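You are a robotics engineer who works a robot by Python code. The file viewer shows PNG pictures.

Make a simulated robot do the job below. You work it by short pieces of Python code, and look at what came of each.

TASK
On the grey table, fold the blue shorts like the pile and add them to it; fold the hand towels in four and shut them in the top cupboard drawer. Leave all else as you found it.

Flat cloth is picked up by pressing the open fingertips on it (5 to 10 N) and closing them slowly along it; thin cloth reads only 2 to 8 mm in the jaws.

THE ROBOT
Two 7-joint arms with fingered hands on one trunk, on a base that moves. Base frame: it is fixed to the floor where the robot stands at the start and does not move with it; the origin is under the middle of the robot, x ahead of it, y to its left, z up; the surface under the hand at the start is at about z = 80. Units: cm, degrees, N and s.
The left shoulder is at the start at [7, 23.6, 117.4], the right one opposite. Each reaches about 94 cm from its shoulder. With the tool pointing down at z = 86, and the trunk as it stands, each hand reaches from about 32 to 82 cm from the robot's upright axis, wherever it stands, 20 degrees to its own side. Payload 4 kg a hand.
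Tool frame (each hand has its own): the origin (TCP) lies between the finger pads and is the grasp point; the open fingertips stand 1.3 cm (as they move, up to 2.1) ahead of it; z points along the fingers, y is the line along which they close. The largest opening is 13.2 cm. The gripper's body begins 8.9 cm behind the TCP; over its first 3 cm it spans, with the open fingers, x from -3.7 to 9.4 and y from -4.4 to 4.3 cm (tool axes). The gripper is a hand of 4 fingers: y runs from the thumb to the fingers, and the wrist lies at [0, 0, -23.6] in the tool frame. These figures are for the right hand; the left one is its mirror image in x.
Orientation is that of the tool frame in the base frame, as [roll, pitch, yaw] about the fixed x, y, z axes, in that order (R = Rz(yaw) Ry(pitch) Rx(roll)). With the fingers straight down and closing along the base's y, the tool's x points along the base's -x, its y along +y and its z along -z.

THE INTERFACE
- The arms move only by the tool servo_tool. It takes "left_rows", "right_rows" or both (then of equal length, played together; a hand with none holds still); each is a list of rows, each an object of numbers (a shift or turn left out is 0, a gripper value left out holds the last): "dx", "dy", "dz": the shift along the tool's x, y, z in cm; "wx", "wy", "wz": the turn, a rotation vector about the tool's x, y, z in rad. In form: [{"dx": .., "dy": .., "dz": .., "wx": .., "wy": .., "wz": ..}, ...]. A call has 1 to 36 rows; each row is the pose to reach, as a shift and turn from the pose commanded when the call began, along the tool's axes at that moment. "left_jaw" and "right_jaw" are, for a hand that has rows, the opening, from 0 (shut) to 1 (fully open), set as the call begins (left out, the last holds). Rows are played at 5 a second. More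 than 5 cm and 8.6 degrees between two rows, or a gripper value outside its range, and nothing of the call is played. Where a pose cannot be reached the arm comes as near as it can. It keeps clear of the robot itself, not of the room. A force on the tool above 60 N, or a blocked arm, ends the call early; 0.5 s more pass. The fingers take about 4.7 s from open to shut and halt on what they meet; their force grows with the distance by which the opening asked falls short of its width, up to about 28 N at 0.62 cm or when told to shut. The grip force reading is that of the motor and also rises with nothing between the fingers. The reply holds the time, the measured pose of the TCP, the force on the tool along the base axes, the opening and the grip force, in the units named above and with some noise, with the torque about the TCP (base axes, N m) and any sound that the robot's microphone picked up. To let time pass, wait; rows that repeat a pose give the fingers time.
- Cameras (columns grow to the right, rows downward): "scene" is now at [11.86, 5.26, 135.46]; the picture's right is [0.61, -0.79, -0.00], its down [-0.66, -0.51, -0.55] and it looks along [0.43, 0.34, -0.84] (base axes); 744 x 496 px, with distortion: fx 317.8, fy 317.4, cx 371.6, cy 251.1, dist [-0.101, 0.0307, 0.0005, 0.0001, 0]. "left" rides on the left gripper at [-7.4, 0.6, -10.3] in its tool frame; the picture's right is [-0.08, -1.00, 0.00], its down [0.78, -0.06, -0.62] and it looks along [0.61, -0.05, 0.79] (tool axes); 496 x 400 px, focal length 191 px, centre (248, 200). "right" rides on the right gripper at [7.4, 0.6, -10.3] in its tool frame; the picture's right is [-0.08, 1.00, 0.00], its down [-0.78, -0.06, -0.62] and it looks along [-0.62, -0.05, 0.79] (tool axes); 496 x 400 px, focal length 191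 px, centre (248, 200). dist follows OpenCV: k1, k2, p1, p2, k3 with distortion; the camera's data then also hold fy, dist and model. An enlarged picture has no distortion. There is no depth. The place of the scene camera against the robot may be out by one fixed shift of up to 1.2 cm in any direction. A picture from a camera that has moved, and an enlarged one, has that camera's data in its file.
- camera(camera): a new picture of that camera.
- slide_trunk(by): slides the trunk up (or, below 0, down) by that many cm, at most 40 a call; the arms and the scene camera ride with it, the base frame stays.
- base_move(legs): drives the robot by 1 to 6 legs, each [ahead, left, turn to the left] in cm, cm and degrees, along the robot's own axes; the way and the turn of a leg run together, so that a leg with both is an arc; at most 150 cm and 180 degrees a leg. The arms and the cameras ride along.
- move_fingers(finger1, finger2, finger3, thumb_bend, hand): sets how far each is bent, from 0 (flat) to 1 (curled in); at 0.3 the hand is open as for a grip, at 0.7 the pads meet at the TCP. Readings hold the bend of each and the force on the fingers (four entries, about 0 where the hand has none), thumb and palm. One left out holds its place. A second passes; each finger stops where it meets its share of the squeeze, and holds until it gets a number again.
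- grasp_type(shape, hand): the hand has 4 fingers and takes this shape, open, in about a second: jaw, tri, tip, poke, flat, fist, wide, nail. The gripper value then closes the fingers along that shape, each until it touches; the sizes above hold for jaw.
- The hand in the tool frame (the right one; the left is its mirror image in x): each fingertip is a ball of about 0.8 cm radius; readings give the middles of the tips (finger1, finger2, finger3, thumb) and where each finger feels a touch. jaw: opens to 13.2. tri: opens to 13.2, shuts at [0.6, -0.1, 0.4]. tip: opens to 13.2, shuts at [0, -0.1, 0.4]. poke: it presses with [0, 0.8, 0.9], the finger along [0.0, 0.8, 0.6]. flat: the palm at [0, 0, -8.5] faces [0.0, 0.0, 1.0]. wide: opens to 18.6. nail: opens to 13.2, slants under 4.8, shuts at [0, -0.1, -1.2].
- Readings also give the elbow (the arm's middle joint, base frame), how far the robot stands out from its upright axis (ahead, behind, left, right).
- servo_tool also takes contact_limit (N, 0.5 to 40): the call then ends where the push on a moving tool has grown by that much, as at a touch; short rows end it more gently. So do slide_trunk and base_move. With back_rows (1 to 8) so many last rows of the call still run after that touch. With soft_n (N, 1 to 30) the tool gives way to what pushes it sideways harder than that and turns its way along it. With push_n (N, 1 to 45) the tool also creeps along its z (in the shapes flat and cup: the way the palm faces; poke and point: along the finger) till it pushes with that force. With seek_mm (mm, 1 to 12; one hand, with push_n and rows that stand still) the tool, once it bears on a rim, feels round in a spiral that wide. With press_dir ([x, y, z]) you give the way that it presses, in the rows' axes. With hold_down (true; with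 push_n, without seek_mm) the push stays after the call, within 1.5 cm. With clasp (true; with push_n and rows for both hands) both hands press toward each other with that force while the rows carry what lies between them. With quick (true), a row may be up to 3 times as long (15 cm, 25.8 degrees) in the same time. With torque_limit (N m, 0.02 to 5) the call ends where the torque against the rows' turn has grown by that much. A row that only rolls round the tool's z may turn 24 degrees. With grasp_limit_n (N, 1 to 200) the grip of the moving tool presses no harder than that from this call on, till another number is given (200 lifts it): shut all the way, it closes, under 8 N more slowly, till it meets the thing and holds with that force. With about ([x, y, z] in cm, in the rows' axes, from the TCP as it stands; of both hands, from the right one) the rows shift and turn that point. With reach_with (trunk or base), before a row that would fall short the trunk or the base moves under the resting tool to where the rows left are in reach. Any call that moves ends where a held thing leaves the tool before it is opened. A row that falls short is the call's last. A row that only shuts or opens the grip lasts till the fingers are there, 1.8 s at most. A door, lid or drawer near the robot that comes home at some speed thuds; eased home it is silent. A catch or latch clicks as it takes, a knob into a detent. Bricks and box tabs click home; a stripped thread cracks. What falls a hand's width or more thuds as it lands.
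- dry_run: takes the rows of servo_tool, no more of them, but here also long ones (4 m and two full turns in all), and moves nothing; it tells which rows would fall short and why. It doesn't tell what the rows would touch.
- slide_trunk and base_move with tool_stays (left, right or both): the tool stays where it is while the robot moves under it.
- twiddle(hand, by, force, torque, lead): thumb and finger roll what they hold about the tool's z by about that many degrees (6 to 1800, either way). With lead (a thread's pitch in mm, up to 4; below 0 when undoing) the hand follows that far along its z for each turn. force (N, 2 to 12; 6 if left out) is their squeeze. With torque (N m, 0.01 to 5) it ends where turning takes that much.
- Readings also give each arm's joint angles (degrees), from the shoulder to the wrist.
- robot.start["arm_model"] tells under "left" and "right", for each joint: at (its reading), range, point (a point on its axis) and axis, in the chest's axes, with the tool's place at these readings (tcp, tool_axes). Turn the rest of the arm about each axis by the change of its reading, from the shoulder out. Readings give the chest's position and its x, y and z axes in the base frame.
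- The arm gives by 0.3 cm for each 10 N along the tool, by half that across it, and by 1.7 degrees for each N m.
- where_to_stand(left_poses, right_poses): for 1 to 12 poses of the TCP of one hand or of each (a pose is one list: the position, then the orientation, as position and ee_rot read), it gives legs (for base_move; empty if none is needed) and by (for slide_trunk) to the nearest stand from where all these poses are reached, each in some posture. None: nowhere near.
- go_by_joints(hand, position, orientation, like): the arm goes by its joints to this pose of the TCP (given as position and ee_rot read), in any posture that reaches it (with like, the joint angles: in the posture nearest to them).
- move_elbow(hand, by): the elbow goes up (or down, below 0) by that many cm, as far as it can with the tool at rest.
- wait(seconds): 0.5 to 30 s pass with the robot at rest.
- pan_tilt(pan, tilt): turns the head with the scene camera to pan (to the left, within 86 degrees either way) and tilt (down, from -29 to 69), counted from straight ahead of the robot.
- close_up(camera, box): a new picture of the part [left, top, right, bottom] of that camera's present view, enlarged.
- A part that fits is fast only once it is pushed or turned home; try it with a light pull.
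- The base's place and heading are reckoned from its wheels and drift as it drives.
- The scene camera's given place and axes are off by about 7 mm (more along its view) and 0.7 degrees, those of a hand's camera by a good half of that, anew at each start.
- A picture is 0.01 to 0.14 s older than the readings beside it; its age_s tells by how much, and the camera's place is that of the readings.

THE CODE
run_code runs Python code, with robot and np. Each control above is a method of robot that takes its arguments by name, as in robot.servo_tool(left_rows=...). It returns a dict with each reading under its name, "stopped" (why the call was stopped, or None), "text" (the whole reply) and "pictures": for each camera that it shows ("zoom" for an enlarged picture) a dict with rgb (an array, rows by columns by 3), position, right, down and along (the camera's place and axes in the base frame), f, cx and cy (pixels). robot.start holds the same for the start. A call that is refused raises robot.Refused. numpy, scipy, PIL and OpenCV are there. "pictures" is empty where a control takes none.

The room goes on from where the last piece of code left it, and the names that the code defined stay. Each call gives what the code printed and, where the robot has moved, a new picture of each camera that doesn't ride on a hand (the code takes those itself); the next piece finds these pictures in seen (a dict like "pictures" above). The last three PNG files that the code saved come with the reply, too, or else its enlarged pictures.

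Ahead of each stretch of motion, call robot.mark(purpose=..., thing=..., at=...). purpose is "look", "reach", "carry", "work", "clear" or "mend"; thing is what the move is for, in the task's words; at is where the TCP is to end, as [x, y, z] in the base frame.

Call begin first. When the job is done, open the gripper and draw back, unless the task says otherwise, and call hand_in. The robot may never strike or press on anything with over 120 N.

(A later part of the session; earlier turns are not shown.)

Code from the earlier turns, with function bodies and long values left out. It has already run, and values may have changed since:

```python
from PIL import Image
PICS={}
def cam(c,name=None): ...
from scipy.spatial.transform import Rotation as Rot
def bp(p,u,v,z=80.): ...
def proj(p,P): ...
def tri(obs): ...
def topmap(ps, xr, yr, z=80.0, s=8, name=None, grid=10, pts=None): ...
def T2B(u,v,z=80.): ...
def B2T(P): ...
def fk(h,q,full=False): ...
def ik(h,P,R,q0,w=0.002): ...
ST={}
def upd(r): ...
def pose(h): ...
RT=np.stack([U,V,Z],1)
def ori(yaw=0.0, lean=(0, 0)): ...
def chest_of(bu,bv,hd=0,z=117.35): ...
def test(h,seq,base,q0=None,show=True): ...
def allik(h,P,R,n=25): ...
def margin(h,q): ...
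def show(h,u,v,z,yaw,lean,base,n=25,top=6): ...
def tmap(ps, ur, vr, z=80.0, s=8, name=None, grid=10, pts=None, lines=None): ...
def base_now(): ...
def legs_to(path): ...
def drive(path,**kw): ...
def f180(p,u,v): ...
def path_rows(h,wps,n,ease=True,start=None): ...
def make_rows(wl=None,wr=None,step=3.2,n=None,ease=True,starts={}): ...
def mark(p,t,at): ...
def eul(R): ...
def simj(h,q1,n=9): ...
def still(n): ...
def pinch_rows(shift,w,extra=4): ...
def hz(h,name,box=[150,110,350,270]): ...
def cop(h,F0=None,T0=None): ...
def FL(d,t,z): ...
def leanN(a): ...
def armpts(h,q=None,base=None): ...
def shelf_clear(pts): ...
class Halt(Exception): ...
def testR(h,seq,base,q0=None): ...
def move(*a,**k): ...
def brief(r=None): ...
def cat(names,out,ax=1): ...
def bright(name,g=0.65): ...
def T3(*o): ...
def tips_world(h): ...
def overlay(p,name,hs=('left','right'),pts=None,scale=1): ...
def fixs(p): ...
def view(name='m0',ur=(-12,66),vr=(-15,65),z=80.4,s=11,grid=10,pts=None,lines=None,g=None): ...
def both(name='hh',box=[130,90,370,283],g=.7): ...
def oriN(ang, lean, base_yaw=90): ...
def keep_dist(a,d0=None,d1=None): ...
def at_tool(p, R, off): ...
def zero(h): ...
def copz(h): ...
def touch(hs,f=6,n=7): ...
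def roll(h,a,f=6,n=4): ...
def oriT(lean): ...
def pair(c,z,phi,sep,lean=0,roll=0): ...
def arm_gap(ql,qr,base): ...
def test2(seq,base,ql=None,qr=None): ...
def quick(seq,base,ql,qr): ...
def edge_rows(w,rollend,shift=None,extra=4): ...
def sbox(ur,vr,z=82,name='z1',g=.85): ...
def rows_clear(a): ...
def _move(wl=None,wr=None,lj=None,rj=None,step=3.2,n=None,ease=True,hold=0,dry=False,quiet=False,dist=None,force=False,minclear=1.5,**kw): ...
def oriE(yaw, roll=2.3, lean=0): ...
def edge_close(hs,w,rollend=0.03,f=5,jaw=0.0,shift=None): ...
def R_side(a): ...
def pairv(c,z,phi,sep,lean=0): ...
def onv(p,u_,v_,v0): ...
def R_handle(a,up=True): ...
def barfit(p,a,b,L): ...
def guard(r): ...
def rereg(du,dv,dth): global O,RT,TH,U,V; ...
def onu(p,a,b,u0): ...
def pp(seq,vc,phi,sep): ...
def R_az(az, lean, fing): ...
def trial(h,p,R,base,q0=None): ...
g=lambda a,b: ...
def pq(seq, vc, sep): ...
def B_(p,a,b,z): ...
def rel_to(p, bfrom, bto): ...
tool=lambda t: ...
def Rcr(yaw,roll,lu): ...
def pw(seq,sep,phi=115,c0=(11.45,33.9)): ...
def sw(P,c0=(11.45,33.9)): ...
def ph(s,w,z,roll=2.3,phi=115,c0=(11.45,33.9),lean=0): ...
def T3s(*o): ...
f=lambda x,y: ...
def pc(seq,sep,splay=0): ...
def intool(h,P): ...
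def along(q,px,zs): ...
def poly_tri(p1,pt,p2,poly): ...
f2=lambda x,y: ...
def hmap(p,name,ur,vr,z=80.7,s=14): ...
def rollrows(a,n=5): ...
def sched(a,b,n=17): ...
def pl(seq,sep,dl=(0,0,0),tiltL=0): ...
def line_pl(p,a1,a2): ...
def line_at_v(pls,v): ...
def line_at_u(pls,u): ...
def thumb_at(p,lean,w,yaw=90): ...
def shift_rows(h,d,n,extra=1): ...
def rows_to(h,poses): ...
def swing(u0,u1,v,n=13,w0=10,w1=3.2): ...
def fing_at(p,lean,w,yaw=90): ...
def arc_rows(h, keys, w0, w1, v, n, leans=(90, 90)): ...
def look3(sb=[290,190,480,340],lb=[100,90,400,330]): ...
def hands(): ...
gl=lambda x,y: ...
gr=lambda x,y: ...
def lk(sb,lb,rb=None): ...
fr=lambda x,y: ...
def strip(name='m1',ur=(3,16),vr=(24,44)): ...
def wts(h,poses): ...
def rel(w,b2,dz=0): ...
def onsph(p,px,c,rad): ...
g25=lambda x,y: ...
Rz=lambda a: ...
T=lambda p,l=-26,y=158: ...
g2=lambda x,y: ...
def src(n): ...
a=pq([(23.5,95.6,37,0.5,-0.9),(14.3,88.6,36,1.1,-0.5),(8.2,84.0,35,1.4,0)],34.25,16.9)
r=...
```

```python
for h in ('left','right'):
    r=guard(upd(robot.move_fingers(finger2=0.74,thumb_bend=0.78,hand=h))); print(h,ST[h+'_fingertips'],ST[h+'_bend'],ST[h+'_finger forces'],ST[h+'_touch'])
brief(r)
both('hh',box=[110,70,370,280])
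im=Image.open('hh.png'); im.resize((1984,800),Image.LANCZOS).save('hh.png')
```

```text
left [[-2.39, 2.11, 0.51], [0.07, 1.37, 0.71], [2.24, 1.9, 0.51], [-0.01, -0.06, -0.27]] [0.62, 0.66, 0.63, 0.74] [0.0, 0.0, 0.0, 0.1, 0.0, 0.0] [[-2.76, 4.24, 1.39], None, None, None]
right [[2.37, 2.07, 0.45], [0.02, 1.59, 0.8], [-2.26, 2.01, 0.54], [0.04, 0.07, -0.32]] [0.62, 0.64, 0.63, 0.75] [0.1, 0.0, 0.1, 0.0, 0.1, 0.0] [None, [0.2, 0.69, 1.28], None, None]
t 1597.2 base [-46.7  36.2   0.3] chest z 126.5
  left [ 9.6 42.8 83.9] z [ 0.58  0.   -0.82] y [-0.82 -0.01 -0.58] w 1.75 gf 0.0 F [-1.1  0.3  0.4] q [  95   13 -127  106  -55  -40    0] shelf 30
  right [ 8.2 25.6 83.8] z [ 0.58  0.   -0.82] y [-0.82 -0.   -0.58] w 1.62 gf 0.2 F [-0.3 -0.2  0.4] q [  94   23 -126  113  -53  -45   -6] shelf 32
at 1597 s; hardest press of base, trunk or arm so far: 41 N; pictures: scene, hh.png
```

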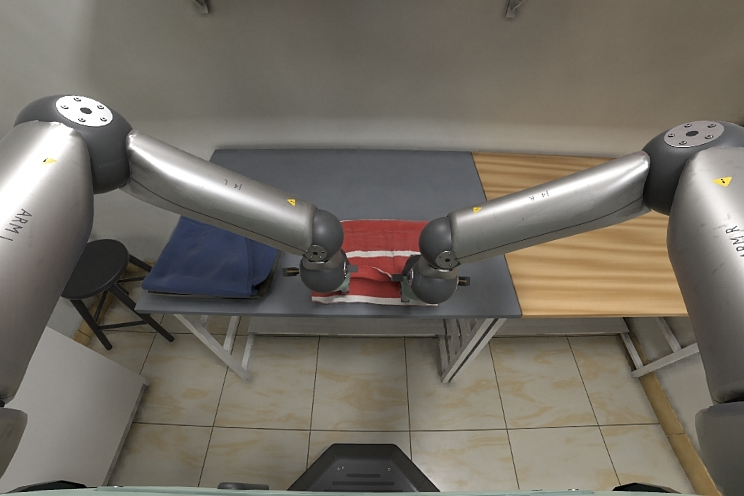

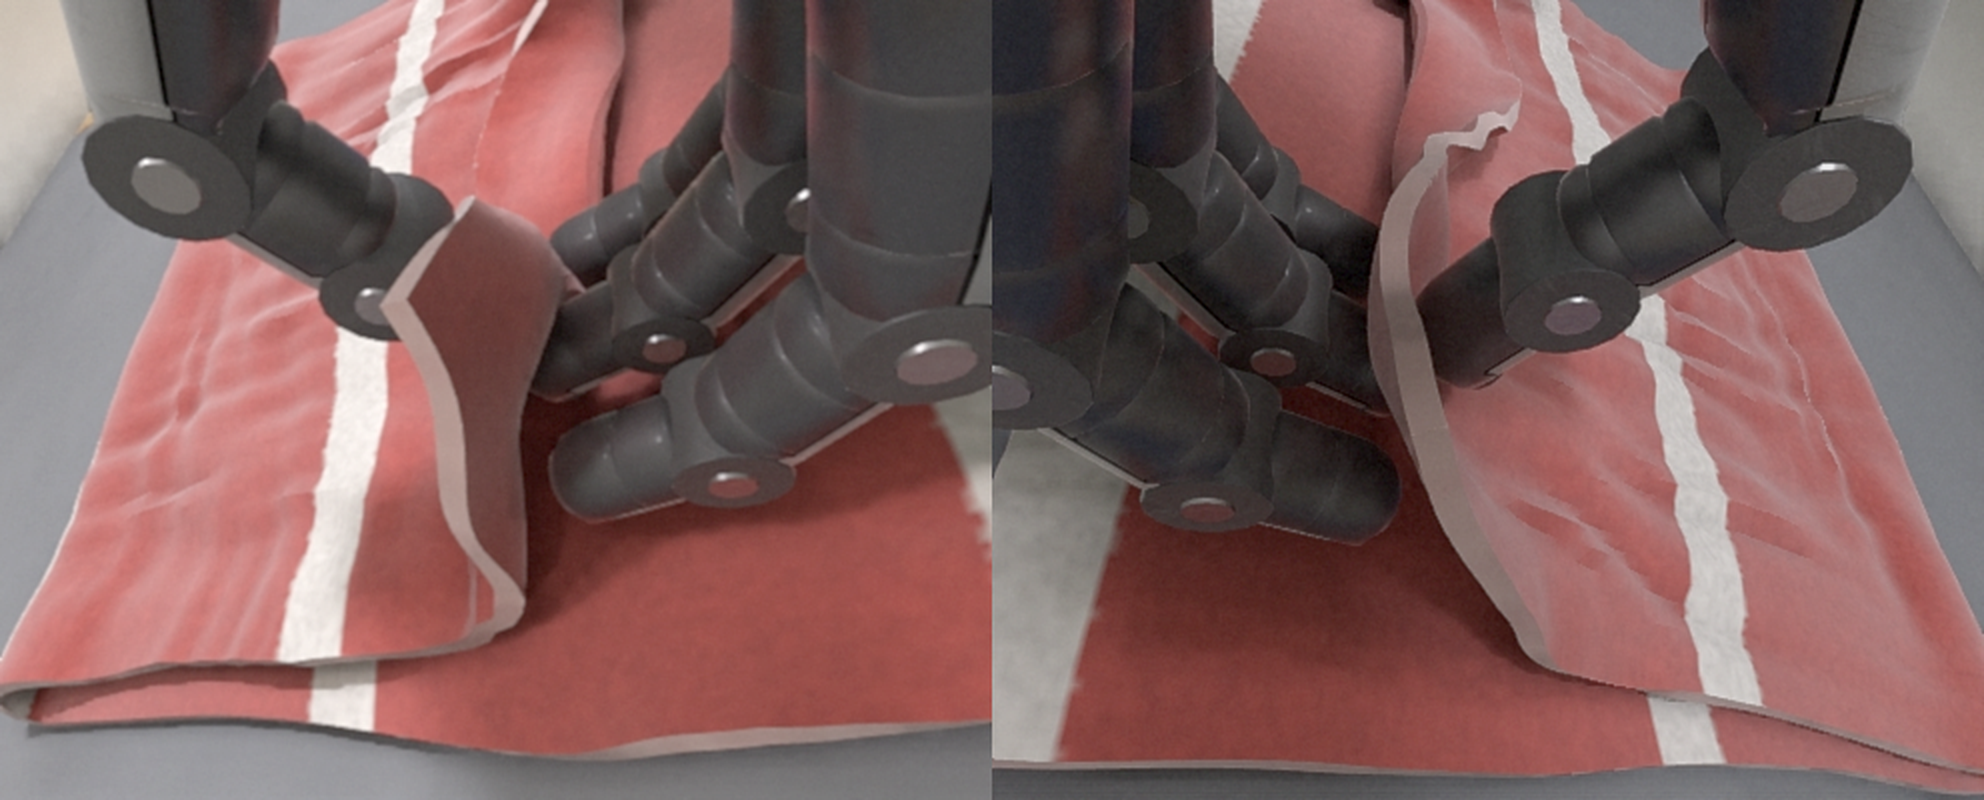

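```python
R=ori(90,(45,0))
mark('work','red hand towel',(7,34.2,84.2))
move(wl=[((7.4,44.0,84.2),R)],wr=[((5.9,24.5,84.2),R)],step=0.6)
view('m0',ur=(-4,38),vr=(12,56),s=19,grid=5,g=.7,z=80.8)
hands()
```

```text
t 1599.9 base [-46.7  36.2   0.3] chest z 126.7
  left [ 7.5 43.9 84.2] z [ 0.7  -0.   -0.71] y [-0.71 -0.   -0.7 ] w 1.78 gf 0.2 F [-1.2 -1.9  0.2] q [  91   14 -127  112  -60  -58    7] shelf 31
  right [ 5.9 24.6 84.1] z [ 0.71  0.   -0.71] y [-0.71  0.01 -0.71] w 1.65 gf 0.1 F [0.1 2.6 0.2] q [  88   26 -126  119  -55  -63   -3] shelf 33
at 1600 s; hardest press of base, trunk or arm so far: 41 N; pictures: scene, m0.png, hh.png
```

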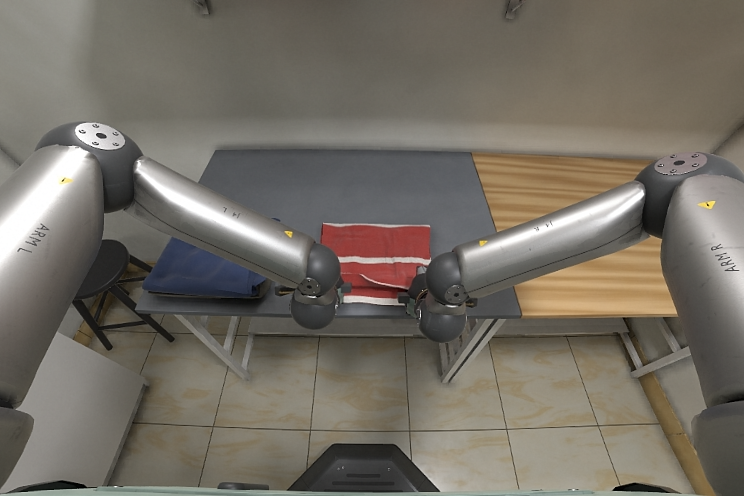

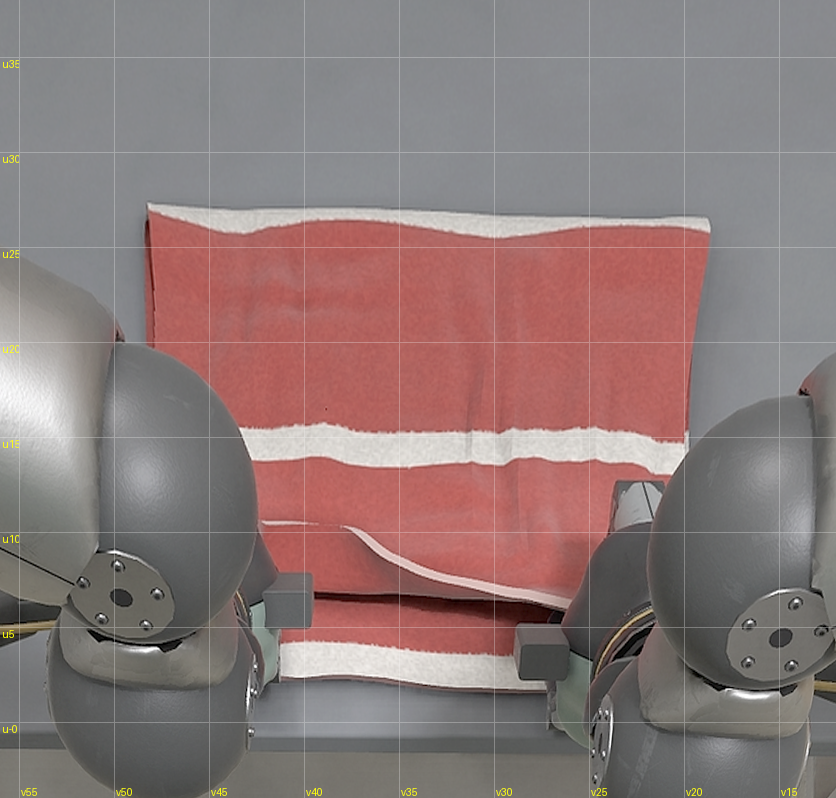

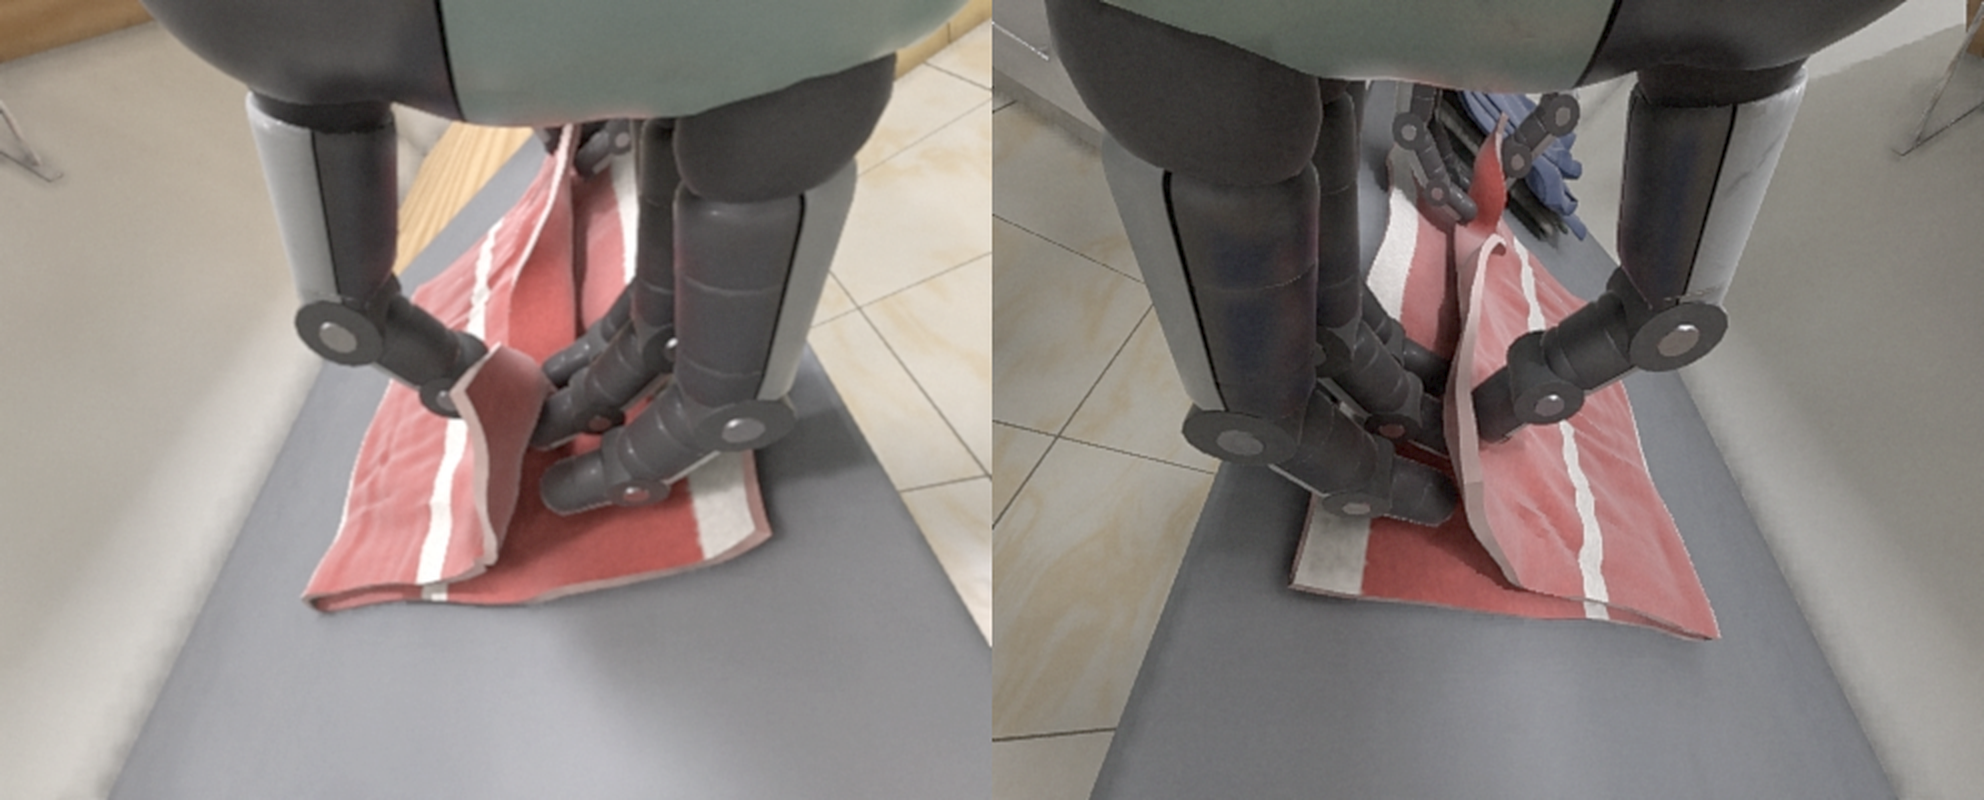

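```python
def rows_from(h,poses):
    p,R=pose(h); out=[]
    for P,Rn in poses:
        d=R.T@(T2B(*P)-p); w=Rot.from_matrix(R.T@Rn).as_rotvec()
        out.append(dict(dx=float(d[0]),dy=float(d[1]),dz=float(d[2]),wx=float(w[0]),wy=float(w[1]),wz=float(w[2])))
    return out
def iron(h,u0,v0,u1,W=4.8):
    P=[]
    for i in range(1,15):
        w=min(W,0.56*i); f=min(1,i/9); g_=max(0,(i-7)/7)
        L=45-40*f-13*max(0,(i-9)/5)
        th=np.array([u0+(u1-u0)*min(1,i/12),v0,84.3-0.5*f-1.85*g_])
        R=ori(90,(L,0)); k=min(1,i/2)
        tip=np.array([0,-(w/2+0.85*k),-0.3+0.7*k])
        tcp=th-RT.T@R@tip; P.append((tuple(tcp),R))
        fz=(tcp+RT.T@R@np.array([0,w/2+0.9+0.6*(1-k),0.5]))[2]; jz=(tcp+RT.T@R@np.array([0,w/2+5.3,-3.8]))[2]
        if h=='left': print(i,round(L),round(w,1),th.round(1),tcp.round(1),round(fz-.8,1),round(jz-1.2,1))
    return P
PL=iron('left',7.4,43.9,7.3); PR=iron('right',5.8,24.6,6.2)
a=dict(left_rows=rows_from('left',PL),right_rows=rows_from('right',PR))
print(robot.dry_run(**a)['text'][:200])
```

```text
1 41 0.6 [ 7.4 43.9 84.2] [ 6.8 43.9 83.8] 81.7 81.9
2 36 1.1 [ 7.4 43.9 84.2] [ 6.  43.9 83.7] 81.6 82.1
3 32 1.7 [ 7.4 43.9 84.1] [ 5.7 43.9 83.6] 81.4 82.4
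4 27 2.2 [ 7.4 43.9 84.1] [ 5.4 43.9 83.5] 81.4 82.8
5 23 2.8 [ 7.4 43.9 84. ] [ 5.1 43.9 83.5] 81.4 83.2
6 18 3.4 [ 7.4 43.9 84. ] [ 4.8 43.9 83.6] 81.5 83.8
7 14 3.9 [ 7.3 43.9 83.9] [ 4.5 43.9 83.6] 81.7 84.4
8 9 4.5 [ 7.3 43.9 83.6] [ 4.2 43.9 83.5] 81.7 84.8
9 5 4.8 [ 7.3 43.9 83.3] [ 4.1 43.9 83.4] 81.8 85.3
10 2 4.8 [ 7.3 43.9 83. ] [ 4.1 43.9 83.3] 81.8 85.5
11 0 4.8 [ 7.3 43.9 82.7] [ 4.1 43.9 83.2] 81.9 85.8
12 -3 4.8 [ 7.3 43.9 82.5] [ 4.1 43.9 83. ] 81.9 86.0
13 -5 4.8 [ 7.3 43.9 82.2] [ 4.1 43.9 82.9] 81.9 86.2
14 -8 4.8 [ 7.3 43.9 82. ] [ 4.1 43.9 82.8] 82.0 86.4
every row is in reach
left fingertips at the last pose, as now bent (base frame): [[29.6, 44.2, 82.5], [31.0, 42.3, 82.2], [31.2, 39.9, 82.5], [32.5, 42.8, 82.9]]
right fingertips at the last pose, as
at 1600 s; hardest press of base, trunk or arm so far: 41 N; pictures: scene
```

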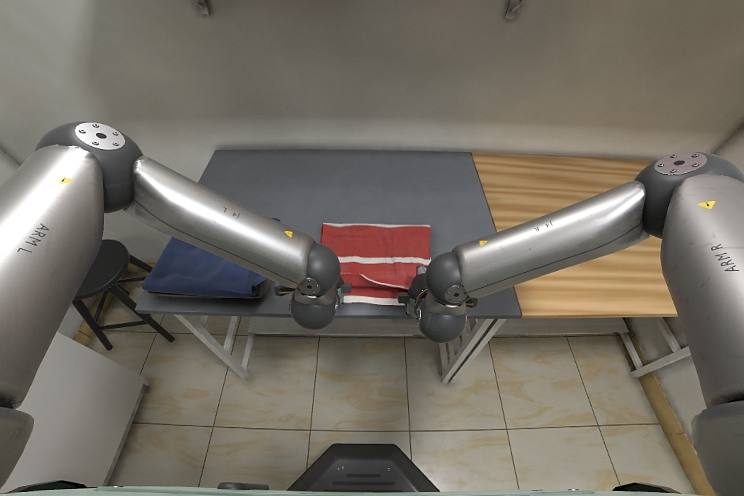

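```python
mark('work','red hand towel',(3.5,34.2,82.8))
r=guard(upd(robot.servo_tool(**a,left_jaw=0.365,right_jaw=0.365))); brief(r); print(ST['left_fingertips'],ST['right_fingertips'])
view('m0',ur=(-4,38),vr=(12,56),s=19,grid=5,g=.7,z=80.8)
hands()
```

```text
t 1603.1 base [-46.7  36.2   0.3] chest z 126.5
  left [ 4.1 43.9 82.7] z [-0.14  0.   -0.99] y [-0.99  0.    0.14] w 4.69 gf 0.0 F [ 0.2 -0.5  0.1] q [  92   14 -117   84  -66   12  -20] shelf 25
  right [ 3.  24.6 82.8] z [-0.14 -0.   -0.99] y [-0.99  0.    0.14] w 4.85 gf 0.1 F [-0.5 -0.6  0.4] q [  91   22 -114   90  -69    8  -22] shelf 26
[[-2.28, 3.25, 0.57], [0.06, 3.15, 0.58], [2.28, 3.18, 0.58], [0.05, -3.42, 0.32]] [[2.28, 3.15, 0.49], [0.03, 3.11, 0.51], [-2.26, 3.18, 0.4], [-0.08, -3.43, 0.3]]
at 1603 s; hardest press of base, trunk or arm so far: 41 N; pictures: scene, m0.png, hh.png
```

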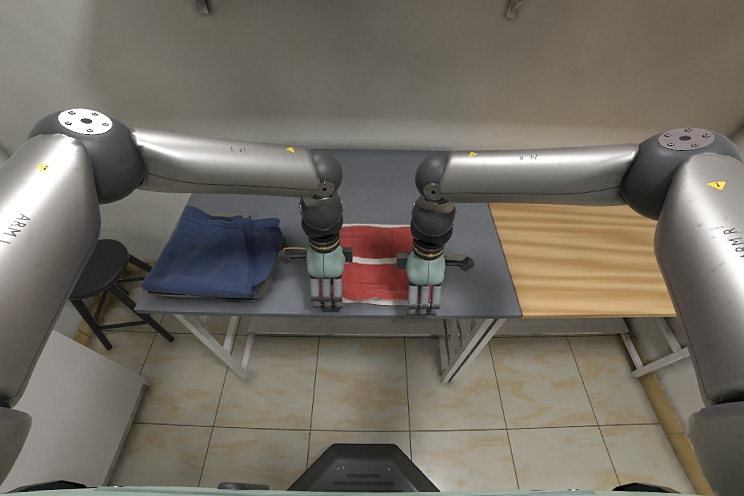

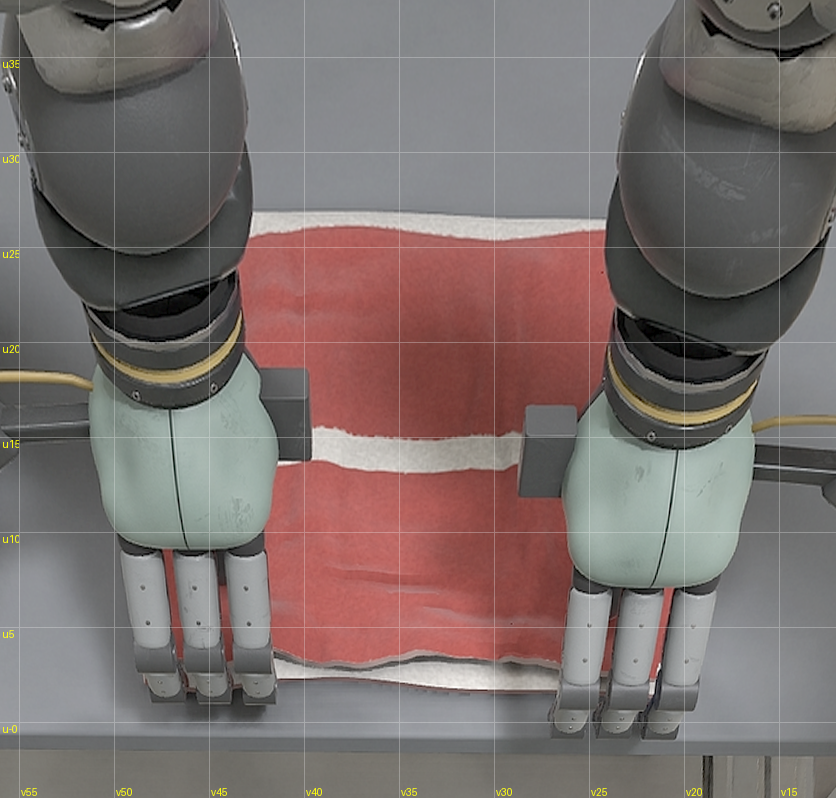

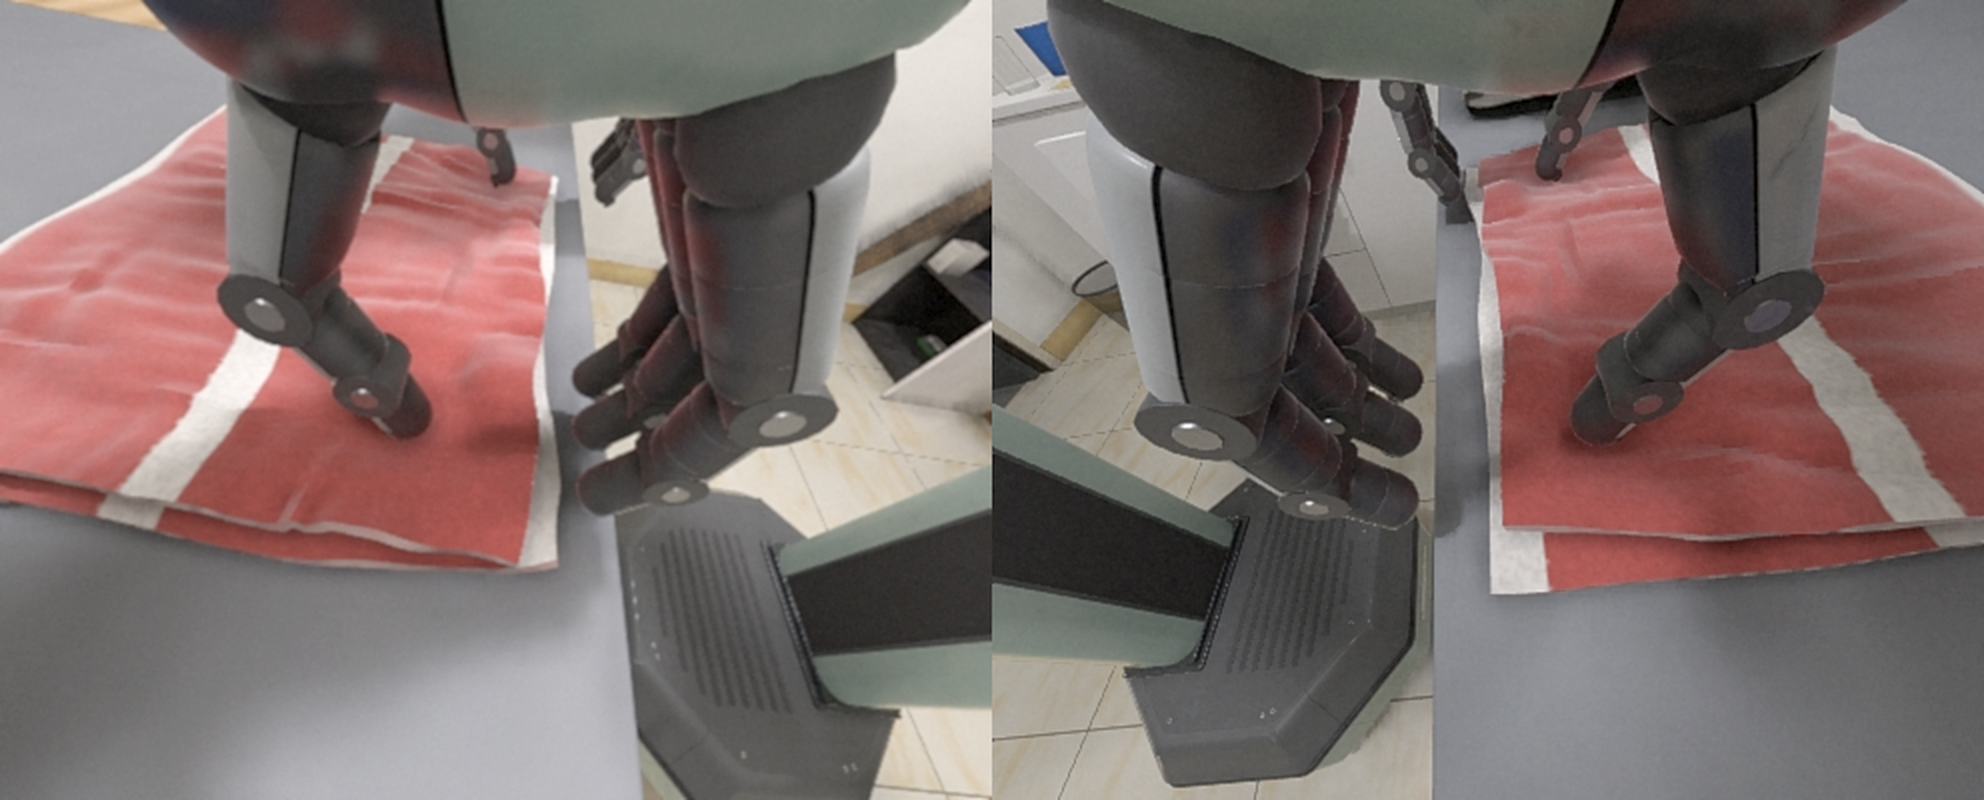

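```python
mark('work','red hand towel',(5.2,33.9,82.5))
for h in ('left','right'): zero(h)
a={h+'_rows':still(5)+shift_rows(h,(1.7,-0.3 if h=='left' else -0.7,0),6,1) for h in ('left','right')}
r=guard(upd(robot.servo_tool(**a,push_n=2.0))); brief(r)
view('m0',ur=(-4,38),vr=(12,56),s=19,grid=5,g=.7,z=80.8)
hands()
```

```text
t 1605.9 base [-46.8  36.2   0.3] chest z 126.5
  left [ 5.5 43.7 82.4] z [-0.14  0.01 -0.99] y [-0.99  0.    0.14] w 4.65 gf 0.2 F [-4.4  0.2  3.6] q [  92   12 -118   80  -66   13  -22] shelf 24
  right [ 4.6 23.9 82.3] z [-0.13 -0.   -0.99] y [-0.99  0.    0.13] w 4.65 gf 0.0 F [-0.9 -0.   1.6] q [  90   22 -115   86  -68    9  -25] shelf 25
at 1606 s; hardest press of base, trunk or arm so far: 41 N; pictures: scene, m0.png, hh.png
```

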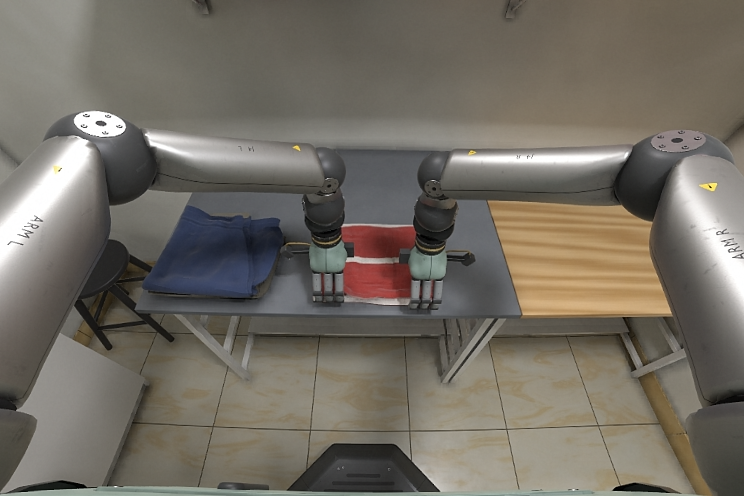

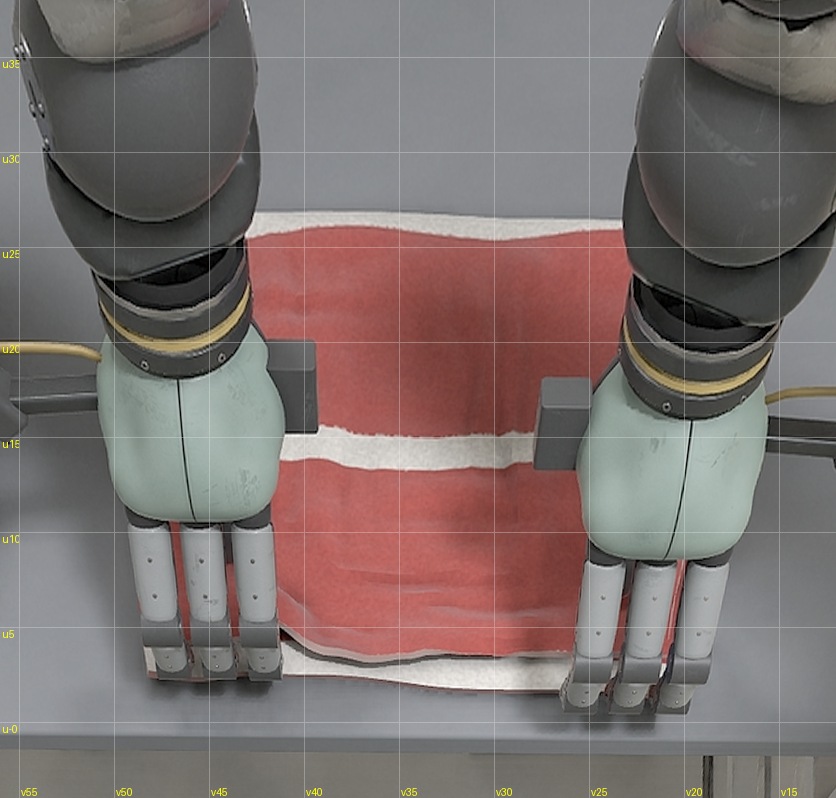

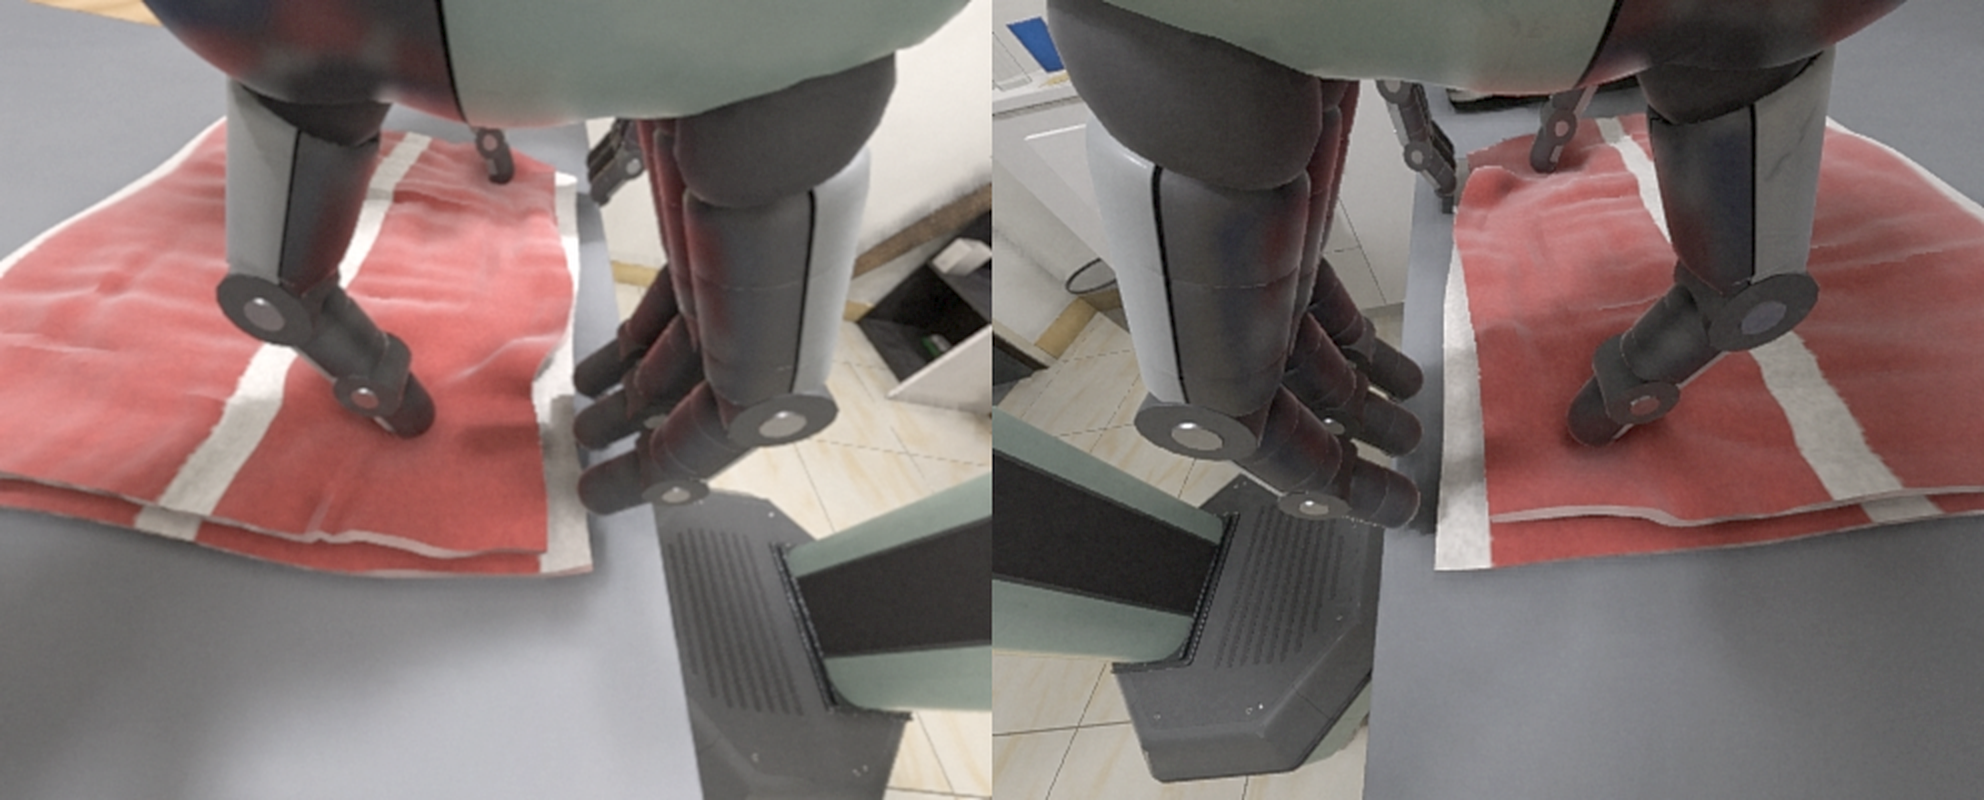

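```python
a=pc([(5.2,33.6,88,93,-6),(5,30,94,122,-1),(6.7,24.2,95,154.2,0)],19.4)
move(**a,step=2.6,dry=True)
mark('reach','red hand towel',(12.5,34,95))
move(**a,step=2.6,lj=0.5,rj=0.56)
drive([(-41,21,25)],contact_limit=20)
r=upd(robot.pan_tilt(pan=-10,tilt=55))
view('m0',ur=(-8,39),vr=(-5,58),s=14,grid=5,g=.7,z=80.5)
hands()
```

```text
dry 18 shelf 13.9 ['every row is in reach']
t 1610.1 base [-46.7  36.2   0.3] chest z 126.7
  left [-1.8 28.4 94.9] z [-0.  0. -1.] y [-0.43 -0.9  -0.  ] w 6.6 gf 0.1 F [-0.7 -0.4 -0.4] q [ 105   -3 -108   94  -70   14   71] shelf 30
  right [15.5 19.9 94.9] z [-0.01 -0.   -1.  ] y [-0.44 -0.9   0.01] w 7.33 gf 0.0 F [-0.4 -0.6  0.4] q [ 109   19 -126   77  -64   24  -96] shelf 14
t 1614.3 base [-41.2  21.1  25.4] chest z 126.7
  left [ 3.2 32.8 94.8] z [-0.  0. -1.] y [-0.01 -1.   -0.  ] w 6.6 gf 0.0 F [-0.5 -0.6 -0.9] q [ 105   -3 -108   94  -70   14   71] shelf 25
  right [22.4 32.4 94.9] z [-0.   -0.01 -1.  ] y [-0.02 -1.    0.01] w 7.33 gf 0.1 F [-0.1 -0.7  0.8] q [ 109   19 -126   77  -64   24  -96] shelf 8
at 1615 s; hardest press of base, trunk or arm so far: 41 N; pictures: scene, m0.png, hh.png
```

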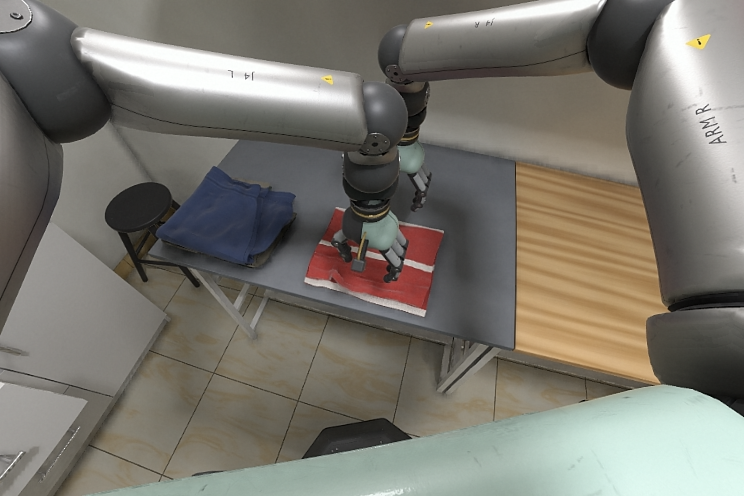

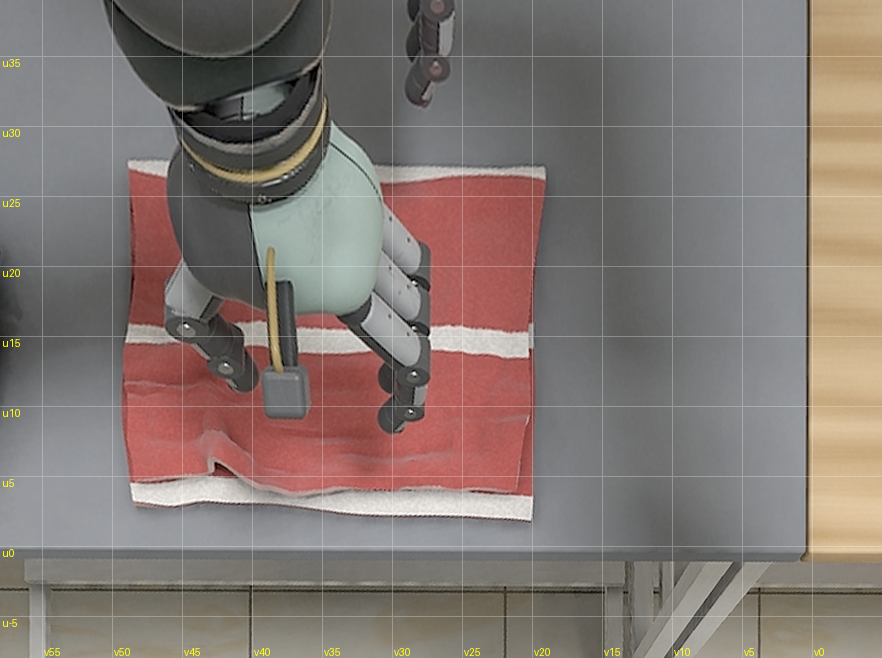

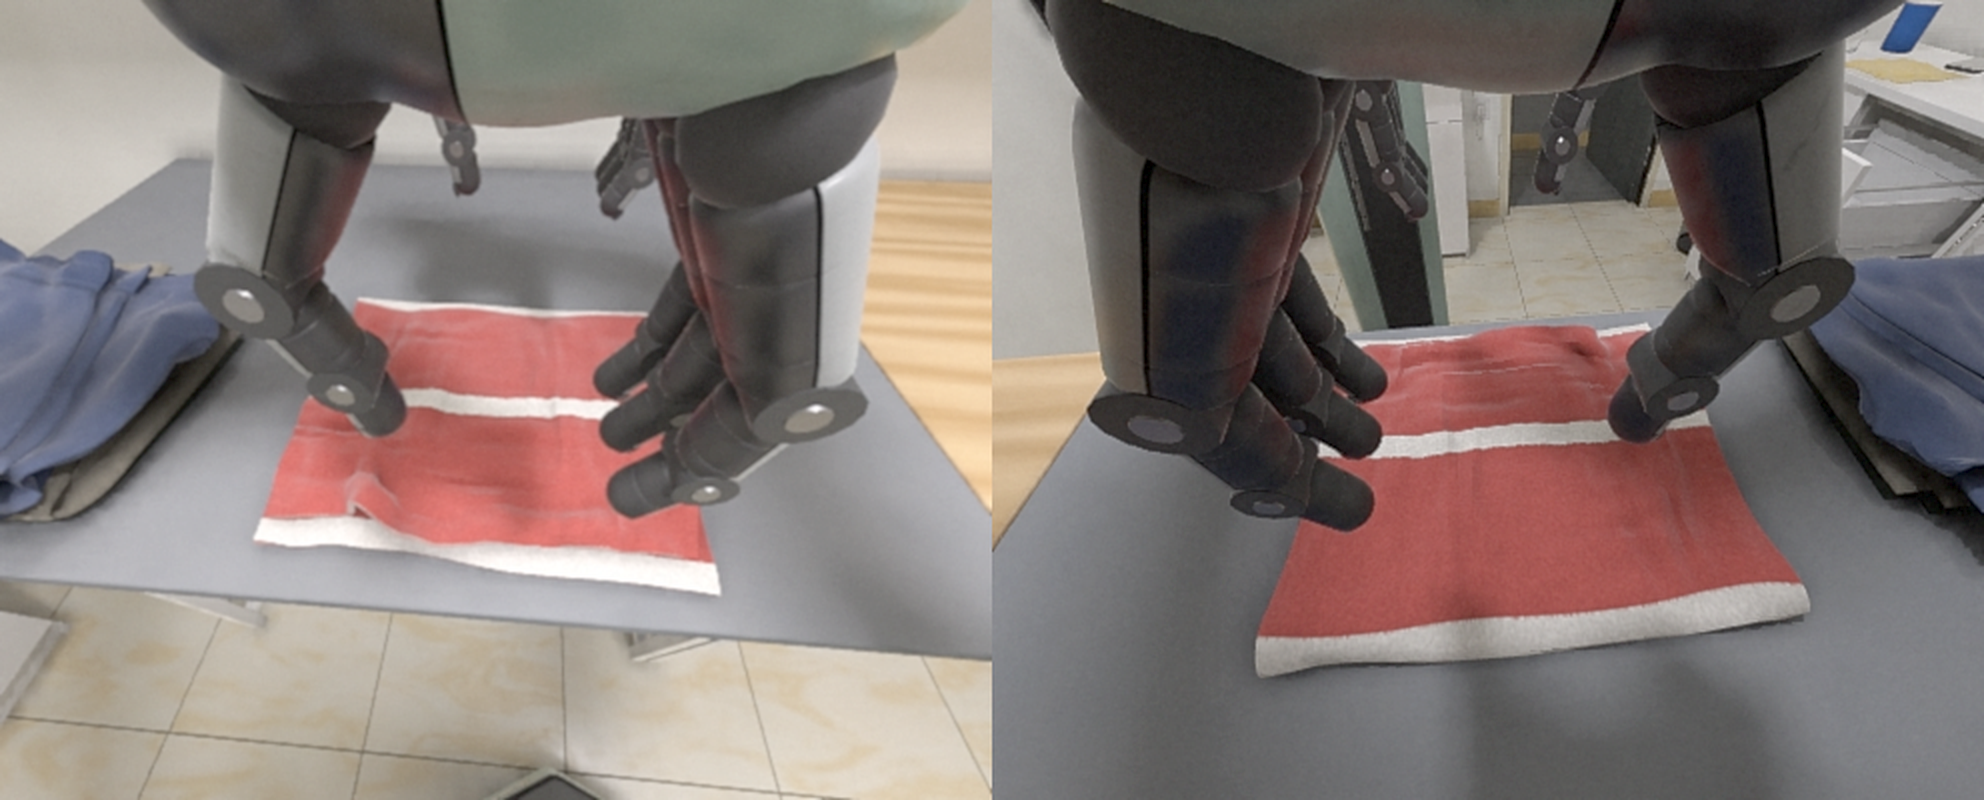

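```python
wl=[((3.4,34.5,87),Rcr(180,1,6))]
wr=[((21.0,34.5,88),oriE(180,0)),((20.8,34.5,82.9),oriE(180,0))]
mark('reach','red hand towel',(20.8,34.5,82.4))
move(wl=wl,wr=wr,step=2.2)
zero('right')
mark('work','red hand towel',(23.2,34.5,82.3))
r=guard(upd(robot.servo_tool(right_rows=still(5)+shift_rows('right',(2.4,0,0),6,1),push_n=3.5))); brief(r); print(copz('right'))
p=cam('left'); PICS['cl']=p
z=robot.close_up(camera='left',box=[60,95,410,245])['pictures']['zoom']
tmap([p,z],(-1,12),(18,52),z=80.55,s=36,name='m1',grid=1); bright('m1',1.0)
hands()
```

```text
t 1617.5 base [-41.2  21.1  25.4] chest z 126.7
  left [ 3.4 34.5 87. ] z [ 0.1   0.02 -0.99] y [-0.   -1.   -0.02] w 6.6 gf 0.1 F [-0.5 -0.6 -0.4] q [  98   -2 -114   96  -64   -1   72] shelf 29
  right [20.8 34.5 82.9] z [ 0. -0. -1.] y [-0. -1.  0.] w 7.33 gf 0.1 F [-0.1 -0.6  0.6] q [  94   15 -125   70  -59   15  -96] shelf 15
t 1620.0 base [-41.2  21.1  25.4] chest z 126.7
  left [ 3.4 34.5 87. ] z [ 0.1   0.02 -0.99] y [-0.   -1.   -0.02] w 6.6 gf 0.1 F [-0.4 -0.6 -0.3] q [  98   -2 -114   96  -64   -1   72] shelf 29
  right [23.1 34.5 81.9] z [-0. -0. -1.] y [-0. -1.  0.] w 7.33 gf 0.1 F [-2.7 -0.1  3. ] q [  93   12 -127   62  -58   18 -100] shelf 15
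(array([-2.6, -0.5, -2.4]), array([-4., -1.,  5.]), np.float64(0.8), np.float64(1.8))
at 1620 s; hardest press of base, trunk or arm so far: 41 N; pictures: scene, m1.png, hh.png
```

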